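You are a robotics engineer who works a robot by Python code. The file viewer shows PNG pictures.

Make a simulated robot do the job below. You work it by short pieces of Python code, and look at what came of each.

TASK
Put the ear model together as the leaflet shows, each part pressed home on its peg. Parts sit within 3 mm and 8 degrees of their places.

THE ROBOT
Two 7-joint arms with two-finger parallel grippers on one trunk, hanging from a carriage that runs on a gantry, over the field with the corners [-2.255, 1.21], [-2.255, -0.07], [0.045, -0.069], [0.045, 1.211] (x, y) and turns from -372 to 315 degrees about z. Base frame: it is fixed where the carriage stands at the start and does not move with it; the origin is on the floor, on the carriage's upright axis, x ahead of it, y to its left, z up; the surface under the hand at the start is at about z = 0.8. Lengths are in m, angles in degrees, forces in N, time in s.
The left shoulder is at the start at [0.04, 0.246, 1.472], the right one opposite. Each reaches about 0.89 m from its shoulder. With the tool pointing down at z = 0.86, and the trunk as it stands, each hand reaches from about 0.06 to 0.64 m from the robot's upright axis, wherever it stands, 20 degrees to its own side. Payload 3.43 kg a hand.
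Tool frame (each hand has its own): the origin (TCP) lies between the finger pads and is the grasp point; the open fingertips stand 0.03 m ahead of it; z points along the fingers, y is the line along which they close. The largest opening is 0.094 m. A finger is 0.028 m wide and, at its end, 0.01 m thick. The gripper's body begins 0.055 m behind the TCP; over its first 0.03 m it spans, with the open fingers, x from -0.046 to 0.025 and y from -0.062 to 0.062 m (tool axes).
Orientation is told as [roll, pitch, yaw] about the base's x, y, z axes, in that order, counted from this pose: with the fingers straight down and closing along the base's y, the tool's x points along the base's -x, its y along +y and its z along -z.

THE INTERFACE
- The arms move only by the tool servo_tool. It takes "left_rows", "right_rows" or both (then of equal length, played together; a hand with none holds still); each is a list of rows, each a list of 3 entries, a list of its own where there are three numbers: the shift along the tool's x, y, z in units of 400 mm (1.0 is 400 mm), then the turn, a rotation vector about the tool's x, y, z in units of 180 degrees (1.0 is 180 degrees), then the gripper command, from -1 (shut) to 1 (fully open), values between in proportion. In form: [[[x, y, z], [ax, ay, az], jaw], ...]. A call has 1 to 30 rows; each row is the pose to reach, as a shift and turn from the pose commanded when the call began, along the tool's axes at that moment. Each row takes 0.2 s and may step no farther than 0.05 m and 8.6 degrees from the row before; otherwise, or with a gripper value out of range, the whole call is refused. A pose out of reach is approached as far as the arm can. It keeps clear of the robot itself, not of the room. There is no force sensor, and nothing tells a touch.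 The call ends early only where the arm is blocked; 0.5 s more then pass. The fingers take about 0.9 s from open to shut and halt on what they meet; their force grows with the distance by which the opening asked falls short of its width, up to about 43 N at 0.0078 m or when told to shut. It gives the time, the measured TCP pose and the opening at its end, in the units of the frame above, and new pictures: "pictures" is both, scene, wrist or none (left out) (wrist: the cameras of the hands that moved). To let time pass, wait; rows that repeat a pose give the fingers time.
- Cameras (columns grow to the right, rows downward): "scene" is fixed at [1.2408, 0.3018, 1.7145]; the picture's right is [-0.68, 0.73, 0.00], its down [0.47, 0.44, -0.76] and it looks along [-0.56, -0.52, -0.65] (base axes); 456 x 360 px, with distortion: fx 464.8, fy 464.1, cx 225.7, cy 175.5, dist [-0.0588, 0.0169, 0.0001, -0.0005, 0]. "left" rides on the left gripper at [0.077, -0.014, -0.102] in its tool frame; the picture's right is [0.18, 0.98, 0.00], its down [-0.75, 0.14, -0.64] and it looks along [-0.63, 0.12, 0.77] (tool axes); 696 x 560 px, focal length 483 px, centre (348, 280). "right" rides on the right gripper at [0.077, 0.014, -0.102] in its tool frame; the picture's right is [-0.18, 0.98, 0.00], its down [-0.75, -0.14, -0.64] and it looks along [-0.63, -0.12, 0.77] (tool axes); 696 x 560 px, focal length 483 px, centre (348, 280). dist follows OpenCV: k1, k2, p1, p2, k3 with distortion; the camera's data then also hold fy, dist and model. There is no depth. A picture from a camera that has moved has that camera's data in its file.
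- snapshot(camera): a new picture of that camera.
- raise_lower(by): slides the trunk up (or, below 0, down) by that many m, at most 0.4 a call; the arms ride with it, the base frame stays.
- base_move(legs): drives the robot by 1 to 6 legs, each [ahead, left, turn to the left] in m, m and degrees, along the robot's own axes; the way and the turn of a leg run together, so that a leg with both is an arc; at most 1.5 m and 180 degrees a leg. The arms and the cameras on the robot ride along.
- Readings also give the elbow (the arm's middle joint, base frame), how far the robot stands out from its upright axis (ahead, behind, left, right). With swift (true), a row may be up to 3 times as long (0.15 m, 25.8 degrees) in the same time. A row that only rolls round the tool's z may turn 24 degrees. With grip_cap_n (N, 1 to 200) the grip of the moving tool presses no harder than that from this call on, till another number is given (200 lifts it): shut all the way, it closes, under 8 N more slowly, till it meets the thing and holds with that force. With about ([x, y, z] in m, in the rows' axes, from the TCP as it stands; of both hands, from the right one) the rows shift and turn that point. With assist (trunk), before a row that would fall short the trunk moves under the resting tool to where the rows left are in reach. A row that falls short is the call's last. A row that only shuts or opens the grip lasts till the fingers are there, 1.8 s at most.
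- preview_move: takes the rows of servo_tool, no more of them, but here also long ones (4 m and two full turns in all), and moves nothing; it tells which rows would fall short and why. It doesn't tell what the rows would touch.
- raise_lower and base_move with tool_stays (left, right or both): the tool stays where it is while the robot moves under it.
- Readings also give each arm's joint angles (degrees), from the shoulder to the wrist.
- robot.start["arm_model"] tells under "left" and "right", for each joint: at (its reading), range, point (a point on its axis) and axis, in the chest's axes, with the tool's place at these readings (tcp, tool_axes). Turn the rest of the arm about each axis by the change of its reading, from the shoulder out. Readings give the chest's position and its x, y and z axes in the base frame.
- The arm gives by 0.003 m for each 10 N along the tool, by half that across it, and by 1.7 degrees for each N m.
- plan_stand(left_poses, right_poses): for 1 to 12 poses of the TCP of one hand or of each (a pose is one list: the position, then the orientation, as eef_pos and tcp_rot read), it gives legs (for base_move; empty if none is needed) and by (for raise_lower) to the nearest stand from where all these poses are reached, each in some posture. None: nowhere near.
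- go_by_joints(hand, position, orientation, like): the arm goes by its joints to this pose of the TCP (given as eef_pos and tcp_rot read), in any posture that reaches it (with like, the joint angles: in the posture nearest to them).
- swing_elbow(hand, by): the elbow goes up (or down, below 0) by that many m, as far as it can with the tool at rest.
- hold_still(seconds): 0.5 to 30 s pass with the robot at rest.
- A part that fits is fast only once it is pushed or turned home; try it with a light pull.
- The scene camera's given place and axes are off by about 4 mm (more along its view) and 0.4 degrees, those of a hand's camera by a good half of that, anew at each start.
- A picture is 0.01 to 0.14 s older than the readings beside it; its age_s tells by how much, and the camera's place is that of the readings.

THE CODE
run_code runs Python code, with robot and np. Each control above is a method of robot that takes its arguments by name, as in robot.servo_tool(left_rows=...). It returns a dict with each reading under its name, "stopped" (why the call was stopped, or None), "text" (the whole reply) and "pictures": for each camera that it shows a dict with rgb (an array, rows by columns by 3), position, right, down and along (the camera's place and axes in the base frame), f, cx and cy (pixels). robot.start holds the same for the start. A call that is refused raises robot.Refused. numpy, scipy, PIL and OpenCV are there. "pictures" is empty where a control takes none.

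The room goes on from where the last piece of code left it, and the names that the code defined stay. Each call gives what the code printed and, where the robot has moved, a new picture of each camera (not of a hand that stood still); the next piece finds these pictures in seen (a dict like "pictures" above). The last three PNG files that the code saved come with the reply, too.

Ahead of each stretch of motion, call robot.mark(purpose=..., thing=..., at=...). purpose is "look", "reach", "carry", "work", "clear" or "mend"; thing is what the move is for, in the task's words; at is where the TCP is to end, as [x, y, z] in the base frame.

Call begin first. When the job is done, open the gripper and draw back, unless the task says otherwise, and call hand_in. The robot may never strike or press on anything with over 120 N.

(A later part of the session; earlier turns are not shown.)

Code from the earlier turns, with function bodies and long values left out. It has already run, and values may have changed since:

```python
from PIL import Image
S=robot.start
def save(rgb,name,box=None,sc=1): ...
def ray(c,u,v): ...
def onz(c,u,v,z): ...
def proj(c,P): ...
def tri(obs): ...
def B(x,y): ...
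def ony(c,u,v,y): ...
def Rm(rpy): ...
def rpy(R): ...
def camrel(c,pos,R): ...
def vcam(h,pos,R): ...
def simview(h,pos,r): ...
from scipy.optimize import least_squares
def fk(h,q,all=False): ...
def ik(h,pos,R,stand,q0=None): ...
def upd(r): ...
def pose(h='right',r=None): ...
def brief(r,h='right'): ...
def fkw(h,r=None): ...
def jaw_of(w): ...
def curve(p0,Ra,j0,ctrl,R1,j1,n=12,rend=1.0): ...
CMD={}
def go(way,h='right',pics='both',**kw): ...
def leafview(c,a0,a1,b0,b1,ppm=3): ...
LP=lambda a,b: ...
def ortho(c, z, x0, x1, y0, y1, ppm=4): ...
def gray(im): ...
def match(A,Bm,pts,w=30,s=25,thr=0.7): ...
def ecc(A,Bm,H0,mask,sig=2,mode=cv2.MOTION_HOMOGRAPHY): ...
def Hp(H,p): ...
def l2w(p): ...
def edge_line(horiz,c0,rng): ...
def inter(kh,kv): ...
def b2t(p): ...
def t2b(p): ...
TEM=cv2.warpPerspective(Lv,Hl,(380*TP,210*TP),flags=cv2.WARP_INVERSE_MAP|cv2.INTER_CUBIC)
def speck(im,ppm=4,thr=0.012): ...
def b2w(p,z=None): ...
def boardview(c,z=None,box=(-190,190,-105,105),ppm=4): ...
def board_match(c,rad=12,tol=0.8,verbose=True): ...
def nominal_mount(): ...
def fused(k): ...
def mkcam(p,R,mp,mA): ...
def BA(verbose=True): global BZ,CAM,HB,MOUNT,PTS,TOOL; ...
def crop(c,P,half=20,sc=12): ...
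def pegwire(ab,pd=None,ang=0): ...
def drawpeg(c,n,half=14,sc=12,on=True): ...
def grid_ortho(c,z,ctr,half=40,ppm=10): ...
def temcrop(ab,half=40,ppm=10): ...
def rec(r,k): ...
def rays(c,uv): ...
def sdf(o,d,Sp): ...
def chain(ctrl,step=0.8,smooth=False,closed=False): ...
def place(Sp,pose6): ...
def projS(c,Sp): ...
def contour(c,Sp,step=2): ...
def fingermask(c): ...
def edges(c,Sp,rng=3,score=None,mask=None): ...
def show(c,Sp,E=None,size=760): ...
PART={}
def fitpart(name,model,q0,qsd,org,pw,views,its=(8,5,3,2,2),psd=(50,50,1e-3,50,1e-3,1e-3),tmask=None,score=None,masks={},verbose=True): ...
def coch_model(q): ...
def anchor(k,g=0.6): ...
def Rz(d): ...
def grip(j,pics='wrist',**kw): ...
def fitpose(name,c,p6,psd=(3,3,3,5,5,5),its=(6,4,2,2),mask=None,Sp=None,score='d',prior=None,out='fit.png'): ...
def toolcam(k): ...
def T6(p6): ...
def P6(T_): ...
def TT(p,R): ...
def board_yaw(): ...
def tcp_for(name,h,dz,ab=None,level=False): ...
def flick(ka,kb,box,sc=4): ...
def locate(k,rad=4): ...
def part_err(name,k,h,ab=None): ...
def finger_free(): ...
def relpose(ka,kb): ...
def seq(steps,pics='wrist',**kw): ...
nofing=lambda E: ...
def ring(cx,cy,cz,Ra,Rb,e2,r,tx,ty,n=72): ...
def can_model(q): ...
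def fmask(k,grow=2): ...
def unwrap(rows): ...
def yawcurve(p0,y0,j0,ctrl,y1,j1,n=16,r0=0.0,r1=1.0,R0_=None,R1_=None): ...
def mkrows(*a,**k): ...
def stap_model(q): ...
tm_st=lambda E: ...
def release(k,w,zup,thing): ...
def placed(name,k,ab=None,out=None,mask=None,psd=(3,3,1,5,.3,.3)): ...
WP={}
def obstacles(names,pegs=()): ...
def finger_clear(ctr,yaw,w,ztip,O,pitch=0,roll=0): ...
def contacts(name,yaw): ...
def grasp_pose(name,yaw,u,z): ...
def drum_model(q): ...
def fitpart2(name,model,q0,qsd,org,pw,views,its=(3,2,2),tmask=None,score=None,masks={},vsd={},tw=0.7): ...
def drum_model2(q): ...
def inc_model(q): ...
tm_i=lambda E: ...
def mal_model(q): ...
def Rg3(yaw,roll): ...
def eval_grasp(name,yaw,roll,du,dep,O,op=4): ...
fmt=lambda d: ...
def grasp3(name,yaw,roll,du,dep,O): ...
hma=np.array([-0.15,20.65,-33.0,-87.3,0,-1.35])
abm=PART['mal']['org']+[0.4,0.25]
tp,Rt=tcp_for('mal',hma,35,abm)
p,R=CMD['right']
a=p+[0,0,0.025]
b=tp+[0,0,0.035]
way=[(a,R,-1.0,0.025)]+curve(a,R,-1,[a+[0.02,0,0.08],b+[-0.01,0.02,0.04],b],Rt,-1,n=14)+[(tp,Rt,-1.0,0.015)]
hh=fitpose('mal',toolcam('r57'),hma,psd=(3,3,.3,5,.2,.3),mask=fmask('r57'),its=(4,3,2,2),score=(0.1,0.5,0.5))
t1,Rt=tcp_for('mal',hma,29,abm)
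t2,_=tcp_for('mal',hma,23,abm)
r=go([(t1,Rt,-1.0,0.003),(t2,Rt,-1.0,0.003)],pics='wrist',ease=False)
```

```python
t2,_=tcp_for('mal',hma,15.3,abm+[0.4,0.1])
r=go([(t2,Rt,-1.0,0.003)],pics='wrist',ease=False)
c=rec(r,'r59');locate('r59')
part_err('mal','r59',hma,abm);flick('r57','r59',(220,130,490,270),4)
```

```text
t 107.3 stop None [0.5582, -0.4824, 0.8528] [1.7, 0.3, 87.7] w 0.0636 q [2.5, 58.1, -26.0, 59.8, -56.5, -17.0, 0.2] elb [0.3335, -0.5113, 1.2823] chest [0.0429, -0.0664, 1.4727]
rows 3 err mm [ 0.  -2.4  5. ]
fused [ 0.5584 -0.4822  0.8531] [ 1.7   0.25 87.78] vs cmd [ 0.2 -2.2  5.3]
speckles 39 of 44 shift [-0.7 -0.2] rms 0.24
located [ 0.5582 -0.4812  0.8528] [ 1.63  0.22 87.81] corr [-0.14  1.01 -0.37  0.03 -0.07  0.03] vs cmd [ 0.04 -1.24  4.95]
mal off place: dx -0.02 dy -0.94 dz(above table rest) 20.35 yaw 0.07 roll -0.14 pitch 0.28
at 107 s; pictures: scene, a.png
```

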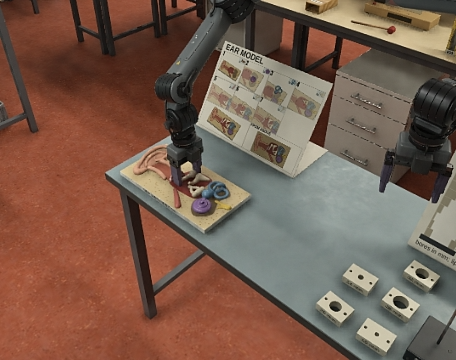

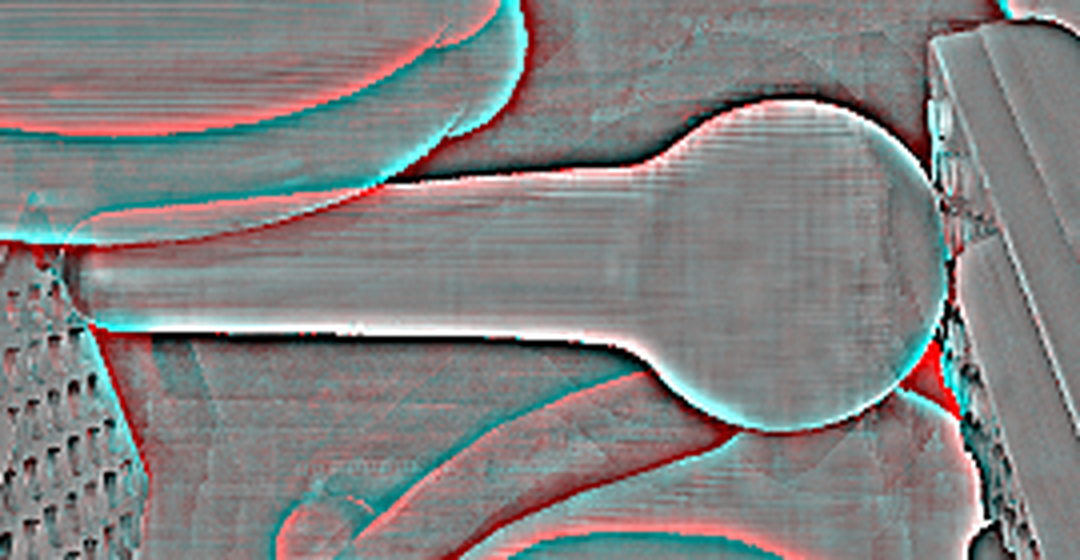

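```python
r=release('r59',0.070,0.895,'malleus');c=rec(r,'r60');locate('r60')
PART['mal']['score']=(0.1,0.5,0.5);PART['stap']['score']=(0.1,0.5,0.5)
ims=[]
for n in('mal','inc','drum','stap'):
    WP[n]=placed(n,'r60',out='t.png',psd=(3,3,1,5,.3,.5));ims.append(np.array(Image.open('t.png').resize((520,520))))
import os;os.remove('t.png')
save(np.vstack([np.hstack(ims[:2]),np.hstack(ims[2:])]),'a.png')
```

```text
t 109.2 stop None [0.5579, -0.4807, 0.8948] [1.6, 0.4, 87.7] w 0.0698 q [-2.4, 64.0, -22.2, 70.0, -59.9, -16.5, 7.6] elb [0.3288, -0.5328, 1.3108] chest [0.0431, -0.0654, 1.4714]
rows 5 err mm [-0.3 -0.7 -0.2]
fused [ 0.5579 -0.4806  0.8953] [ 1.57  0.31 87.72] vs cmd [-0.3 -0.6  0.3]
speckles 40 of 47 shift [-0.8 -0.6] rms 0.15
located [ 0.5582 -0.4796  0.8948] [ 1.52  0.27 87.75] corr [ 0.31  0.99 -0.51  0.04 -0.05  0.03] vs cmd [ 0.03  0.4  -0.2 ]
mal pose [ 536.59 -480.68  820.97    0.37    0.04    0.18] n 203 med mm 0.083
mal from the leaflet place [ 0.17 -0.44  0.77 -0.06  0.04  0.18]
inc pose [ 534.44 -455.14  820.59    0.63   -0.04   -0.28] n 157 med mm 0.092
inc from the leaflet place [ 0.4  -0.26  0.39  0.19 -0.04 -0.28]
drum pose [ 577.22 -504.9   819.95    0.36    0.32   -0.13] n 168 med mm 0.06
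drum from the leaflet place [ 0.67  0.92 -0.25 -0.08  0.32 -0.13]
stap pose [ 580.17 -412.95  820.05    0.87   -0.23    0.11] n 176 med mm 0.087
stap from the leaflet place [ 0.05 -0.23 -0.15  0.43 -0.23  0.11]
at 109 s; pictures: scene, right, a.png
```

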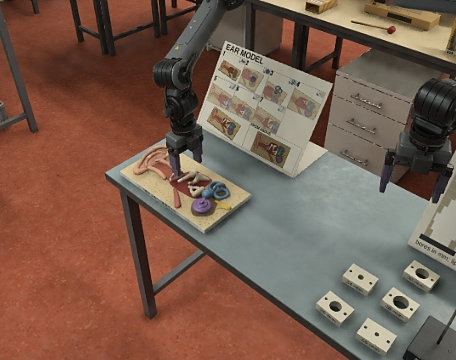

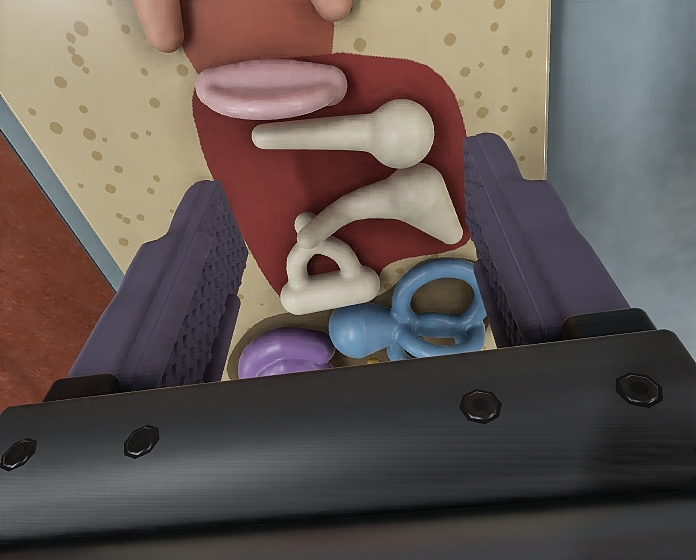

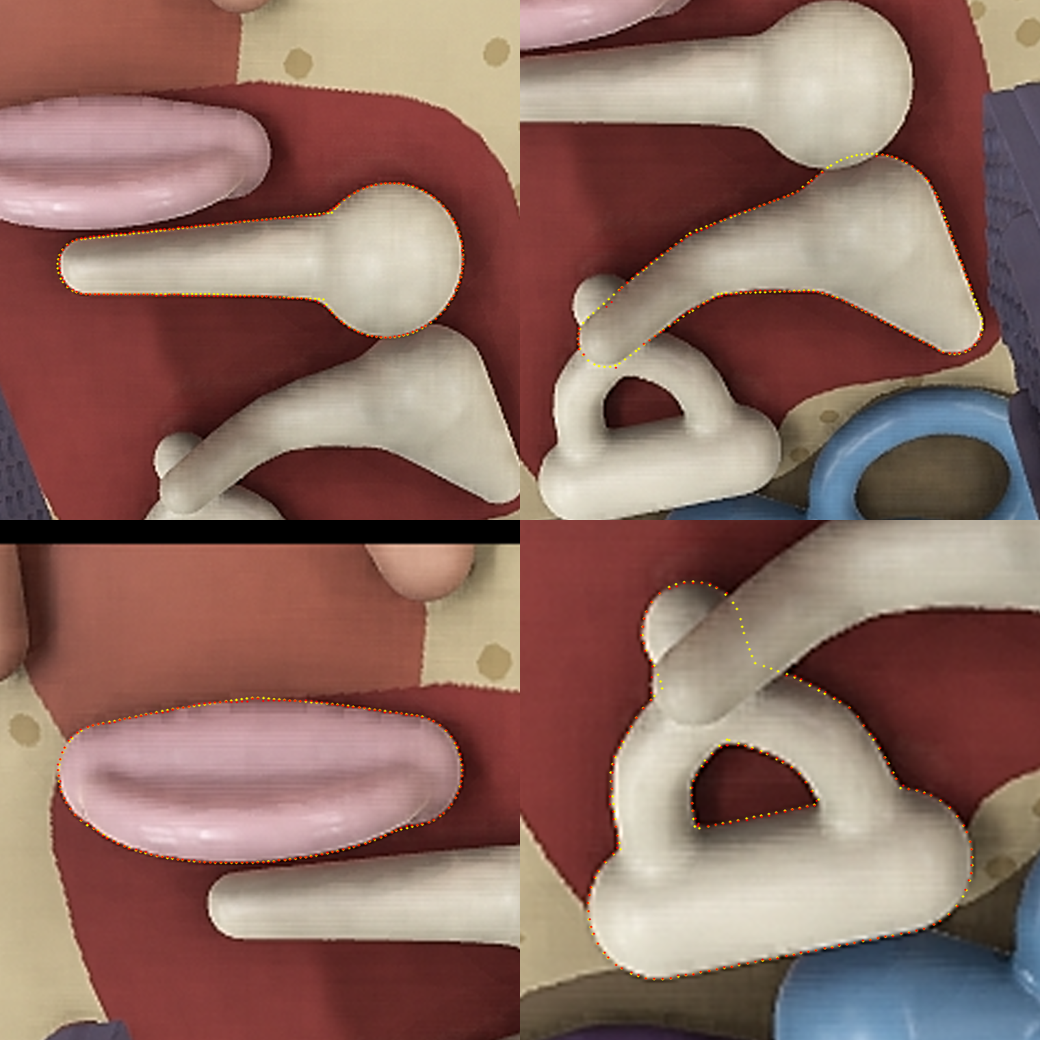

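```python
end=np.array([0.555,-0.47,0.985])
robot.mark(purpose='clear',thing='ear model',at=list(map(float,end)))
r=go([(end,Rm([0,0,87.7]),1.0,0.03)]);c=rec(r,'r61');locate('r61')
PART['coch']['score']=(0.4,-1,0.6);ims=[]
for n in('coch','can','stap','drum','inc','mal'):
    WP[n]=placed(n,'r61',out='t.png',psd=(3,3,.4,5,.3,.3));ims.append(np.array(Image.open('t.png').resize((420,420))))
os.remove('t.png')
save(np.vstack([np.hstack(ims[:3]),np.hstack(ims[3:])]),'a.png')
save(np.vstack([boardview(CAM['r61'],0.826)[:,560:],np.clip(TEM[:,560:]*1.3,0,255).astype(np.uint8)]),'b.png',None,0.7)
s_=r['pictures']['scene']['rgb'];save(np.hstack([S['pictures']['scene']['rgb'],s_]),'c.png',None,1.7)
```

```text
t 110.6 stop None [0.5547, -0.47, 0.9856] [0.1, 0.0, 87.7] w 0.094 q [-17.2, 79.2, -12.4, 90.0, -60.1, -10.2, 23.9] elb [0.3264, -0.567, 1.3991] chest [0.0431, -0.0657, 1.4714]
rows 5 err mm [-0.3  0.   0.6]
fused [ 0.5547 -0.4707  0.9853] [ 0.04 -0.06 87.72] vs cmd [-0.3 -0.7  0.3]
speckles 92 of 99 shift [ 0.2 -1.3] rms 0.16
located [ 0.5553 -0.4701  0.9843] [-0.07 -0.08 87.68] corr [ 0.66  0.55 -1.04  0.01 -0.12 -0.04] vs cmd [ 0.34 -0.11 -0.75]
coch pose [ 613.95 -364.54  822.48    2.96   -0.46    0.23] n 113 med mm 0.182
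coch from the leaflet place [-0.54 -1.28  2.28  2.52 -0.46  0.23]
can pose [ 572.4  -386.96  820.6     0.42   -0.32   -0.15] n 292 med mm 0.2
can from the leaflet place [ 0.33  0.21  0.4  -0.02 -0.32 -0.15]
stap pose [ 580.18 -412.99  820.52    1.06   -0.08    0.02] n 149 med mm 0.105
stap from the leaflet place [ 0.06 -0.26  0.32  0.62 -0.08  0.02]
drum pose [ 577.05 -505.54  820.24   -0.      0.     -0.01] n 59 med mm 0.077
drum from the leaflet place [ 0.49  0.27  0.04 -0.44  0.   -0.01]
inc pose [ 534.43 -455.1   821.17    0.71   -0.01   -0.03] n 144 med mm 0.098
inc from the leaflet place [ 0.4  -0.22  0.97  0.27 -0.01 -0.03]
mal pose [ 536.54 -480.53  821.84    0.25    0.02    0.01] n 151 med mm 0.099
mal from the leaflet place [ 0.11 -0.29  1.64 -0.19  0.02  0.01]
at 111 s; pictures: scene, right, a.png, b.png, c.png
```

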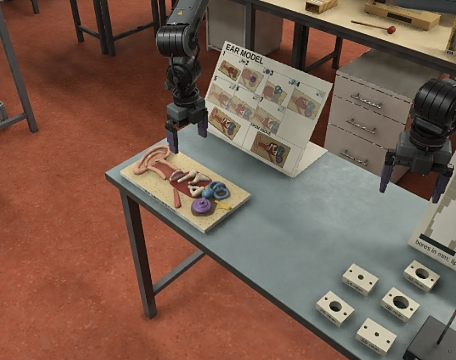

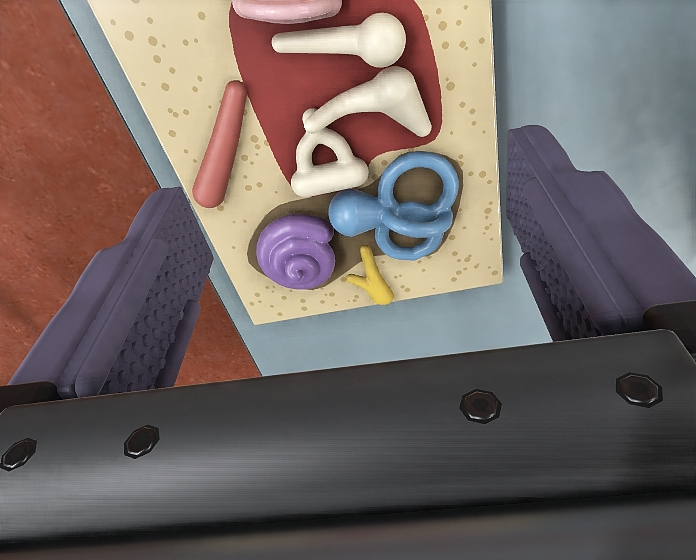

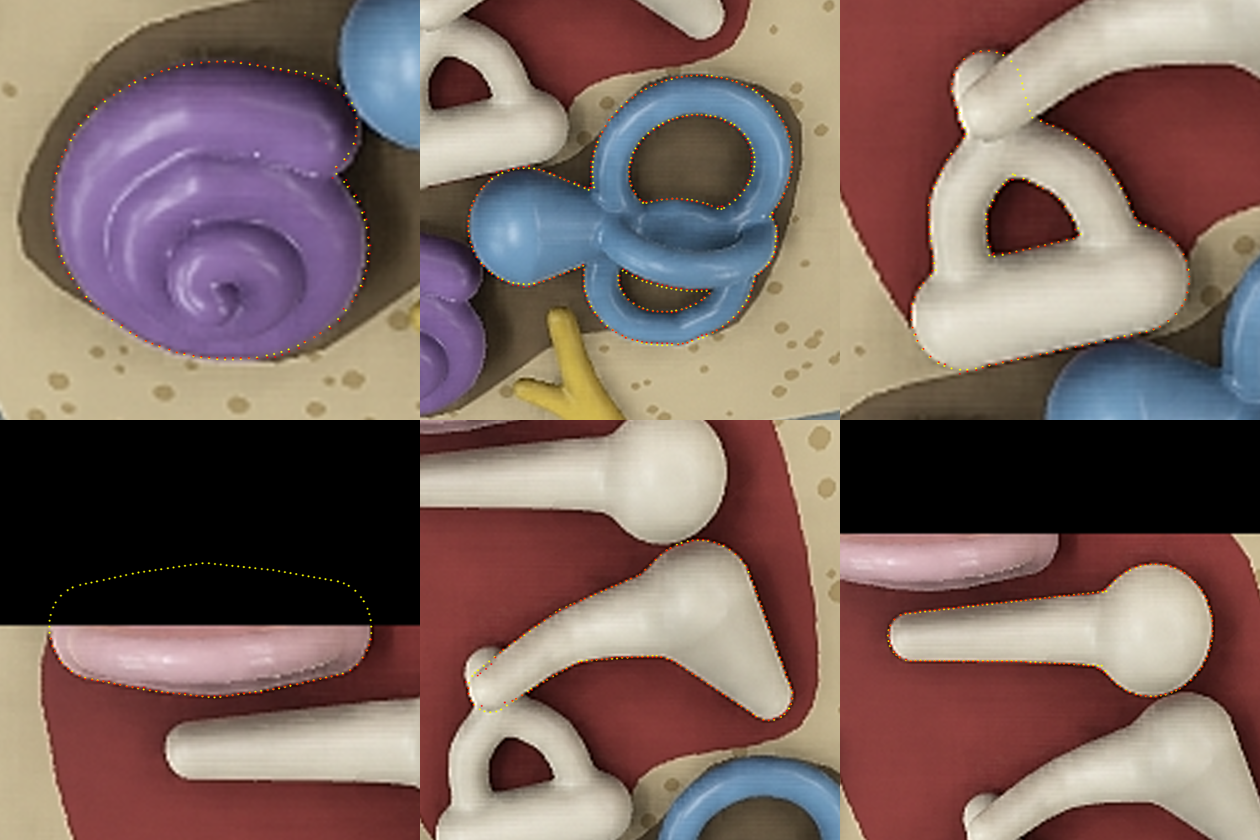

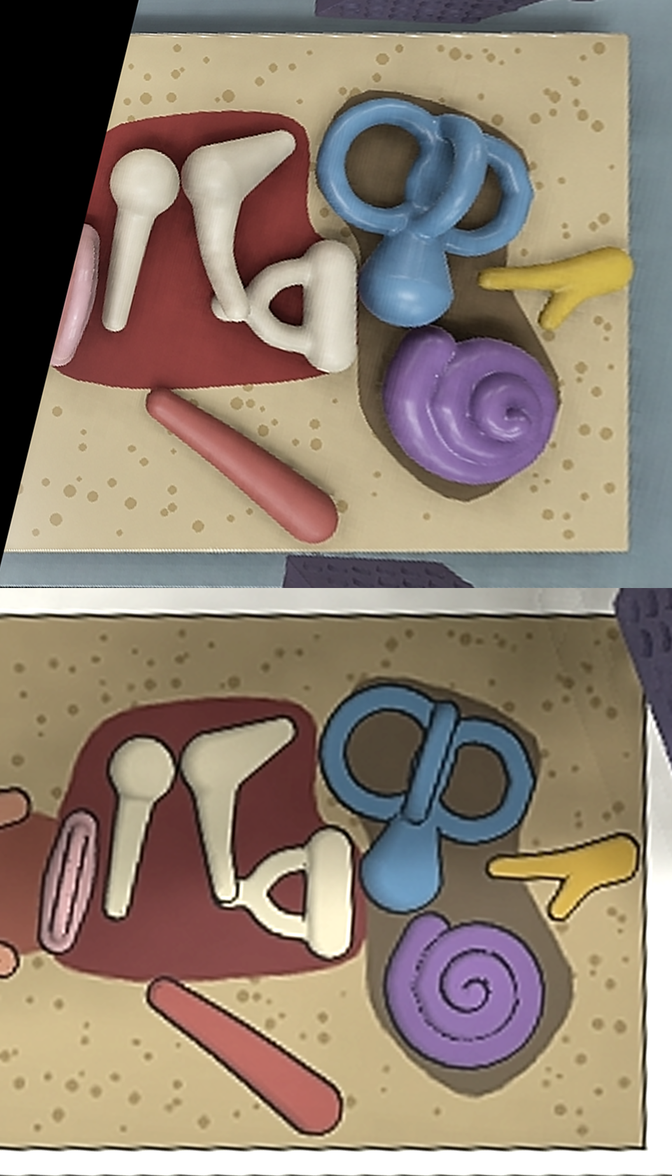

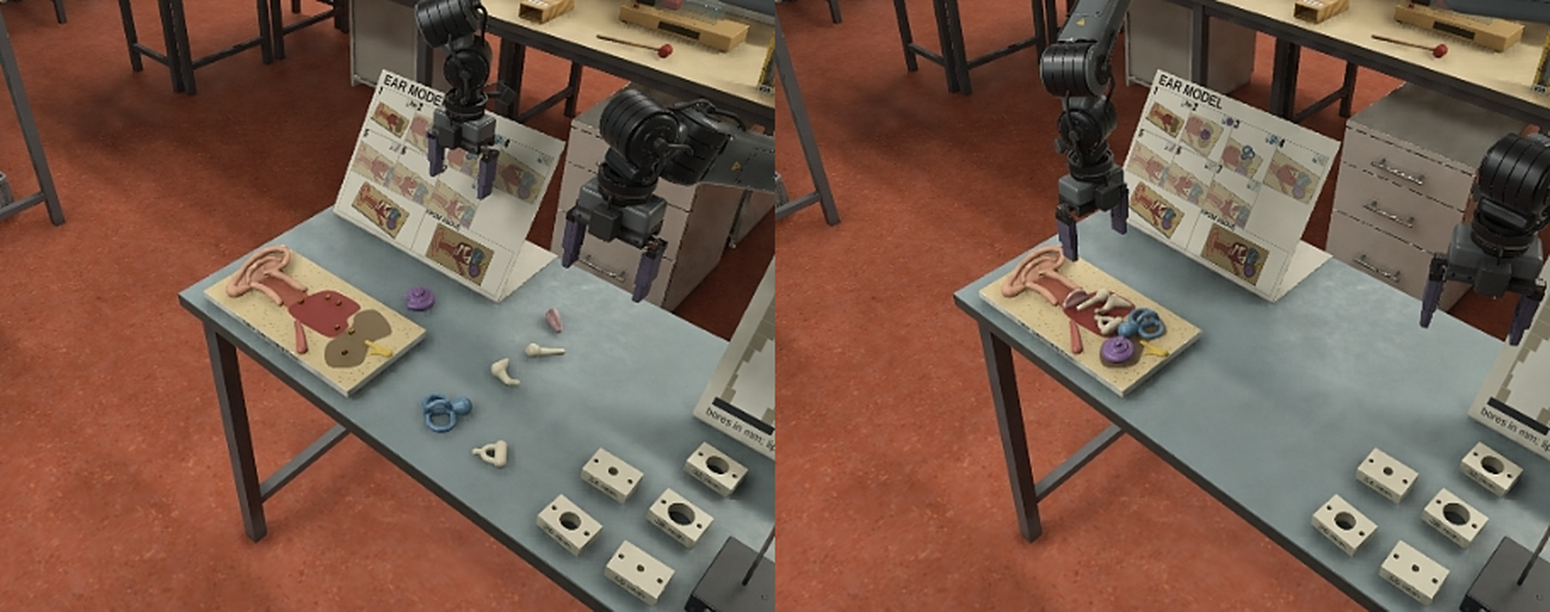

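```python
acc=[robot.snapshot(camera='scene')['pictures']['scene']['rgb'].astype(float) for i in range(8)]
CAM['sE']=dict(CAM['s2'],rgb=np.mean(acc,0).astype(np.uint8))
def multi(name,views,score):
    o=b2w(PART[name]['org'])[0]*1000;wp=np.array([o[0],o[1],820.2,board_yaw(),0,0]);Sp=PART[name]['Sp'];x=np.zeros(4+len(views))
    pp=lambda x:wp+np.r_[x[:4],0,0]
    for rg in(3,2,2):
        RY={k:rays(CAM[k],edges(CAM[k],place(Sp,pp(x)),rg if k!='sE' else 1.5,score,fmask(k) if k!='sE' else None)) for k in views}
        f=lambda x:np.r_[np.concatenate([(sdf(*RY[k],place(Sp,pp(x)))-x[4+i])/(0.4 if k!='sE' else 1.0) for i,k in enumerate(views)]),x[4:]/0.3]
        x=least_squares(f,x,loss='soft_l1',f_scale=0.4).x
    print(name,views,'dx dy dz yaw',x[:4].round(2),'edge bias',x[4:].round(2))
multi('coch',['r61','r31','r38','r30'],(0.4,-1,0.6))
multi('coch',['r61','r31','sE'],(0.4,-1,0.6))
multi('can',['r61','r31','r53'],None)
multi('stap',['r61','r46','r38'],(0.1,0.5,0.5))
multi('drum',['r57','r46','r60'],None)
multi('inc',['r61','r53','r60','sE'],(0.1,0.5,0.5))
multi('mal',['r61','r60','sE'],(0.1,0.5,0.5))
save(CAM['sE']['rgb'],'a.png',(115,135,260,240),9)
```

```text
coch ['r61', 'r31', 'r38', 'r30'] dx dy dz yaw [ 0.3   0.75 -0.36  1.24] edge bias [0.31 0.1  0.23 0.12]
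coch ['r61', 'r31', 'sE'] dx dy dz yaw [ 0.25  0.57 -0.27  1.11] edge bias [0.3  0.12 0.33]
can ['r61', 'r31', 'r53'] dx dy dz yaw [0.35 0.42 0.15 0.15] edge bias [0.13 0.08 0.05]
stap ['r61', 'r46', 'r38'] dx dy dz yaw [ 0.34  0.4  -1.04  0.43] edge bias [0.16 0.1  0.1 ]
drum ['r57', 'r46', 'r60'] dx dy dz yaw [ 0.22  0.3   1.57 -0.19] edge bias [-0.22 -0.37 -0.2 ]
inc ['r61', 'r53', 'r60', 'sE'] dx dy dz yaw [ 0.39 -0.14  0.38  0.32] edge bias [ 0.06 -0.01  0.01 -1.38]
mal ['r61', 'r60', 'sE'] dx dy dz yaw [ 0.19  0.15 -0.5  -0.18] edge bias [ 0.17  0.14 -0.4 ]
at 111 s; pictures: a.png
```

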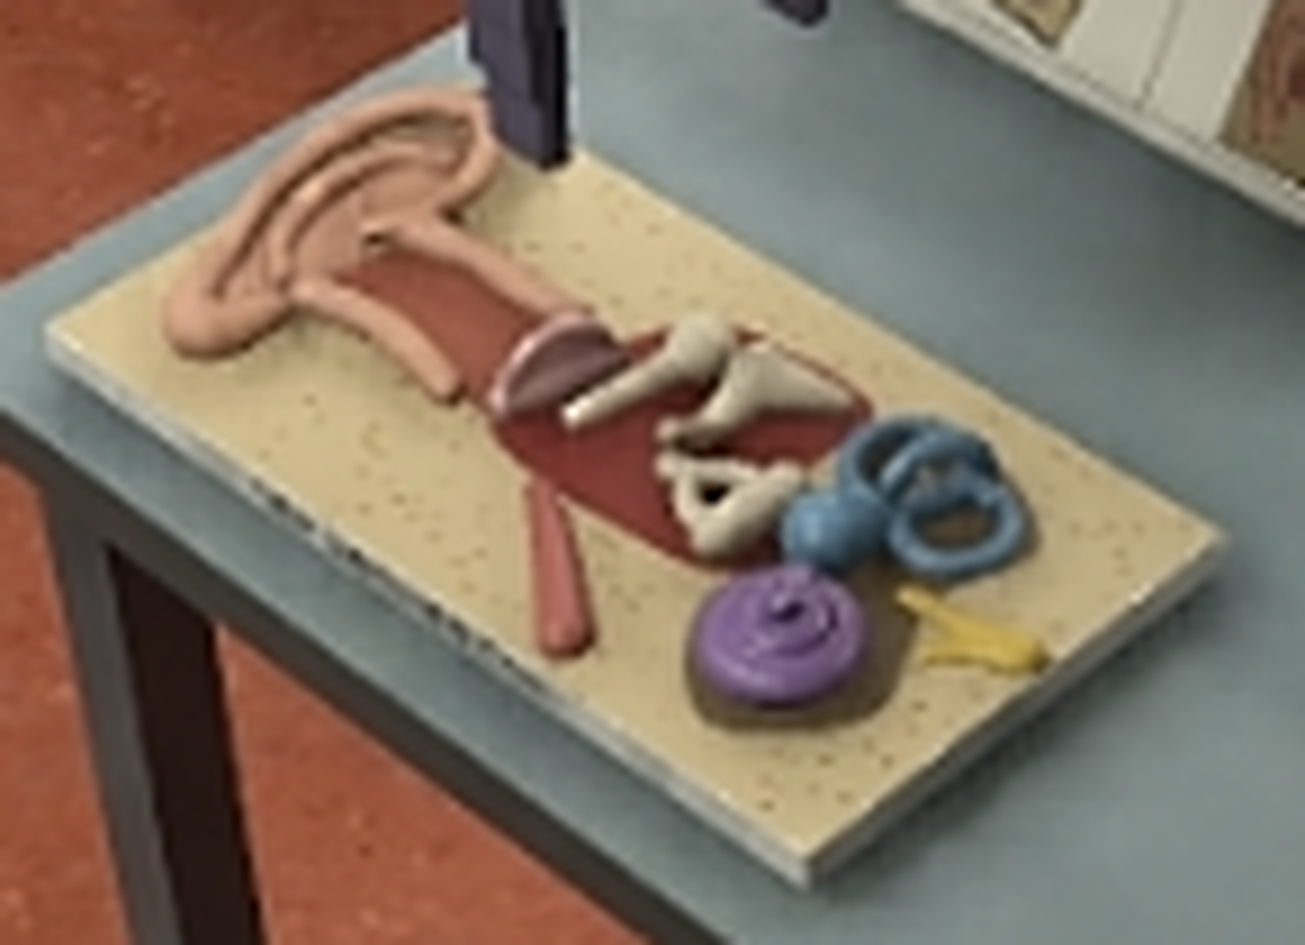

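Request:
hand_in()

```text
Handed in.
```

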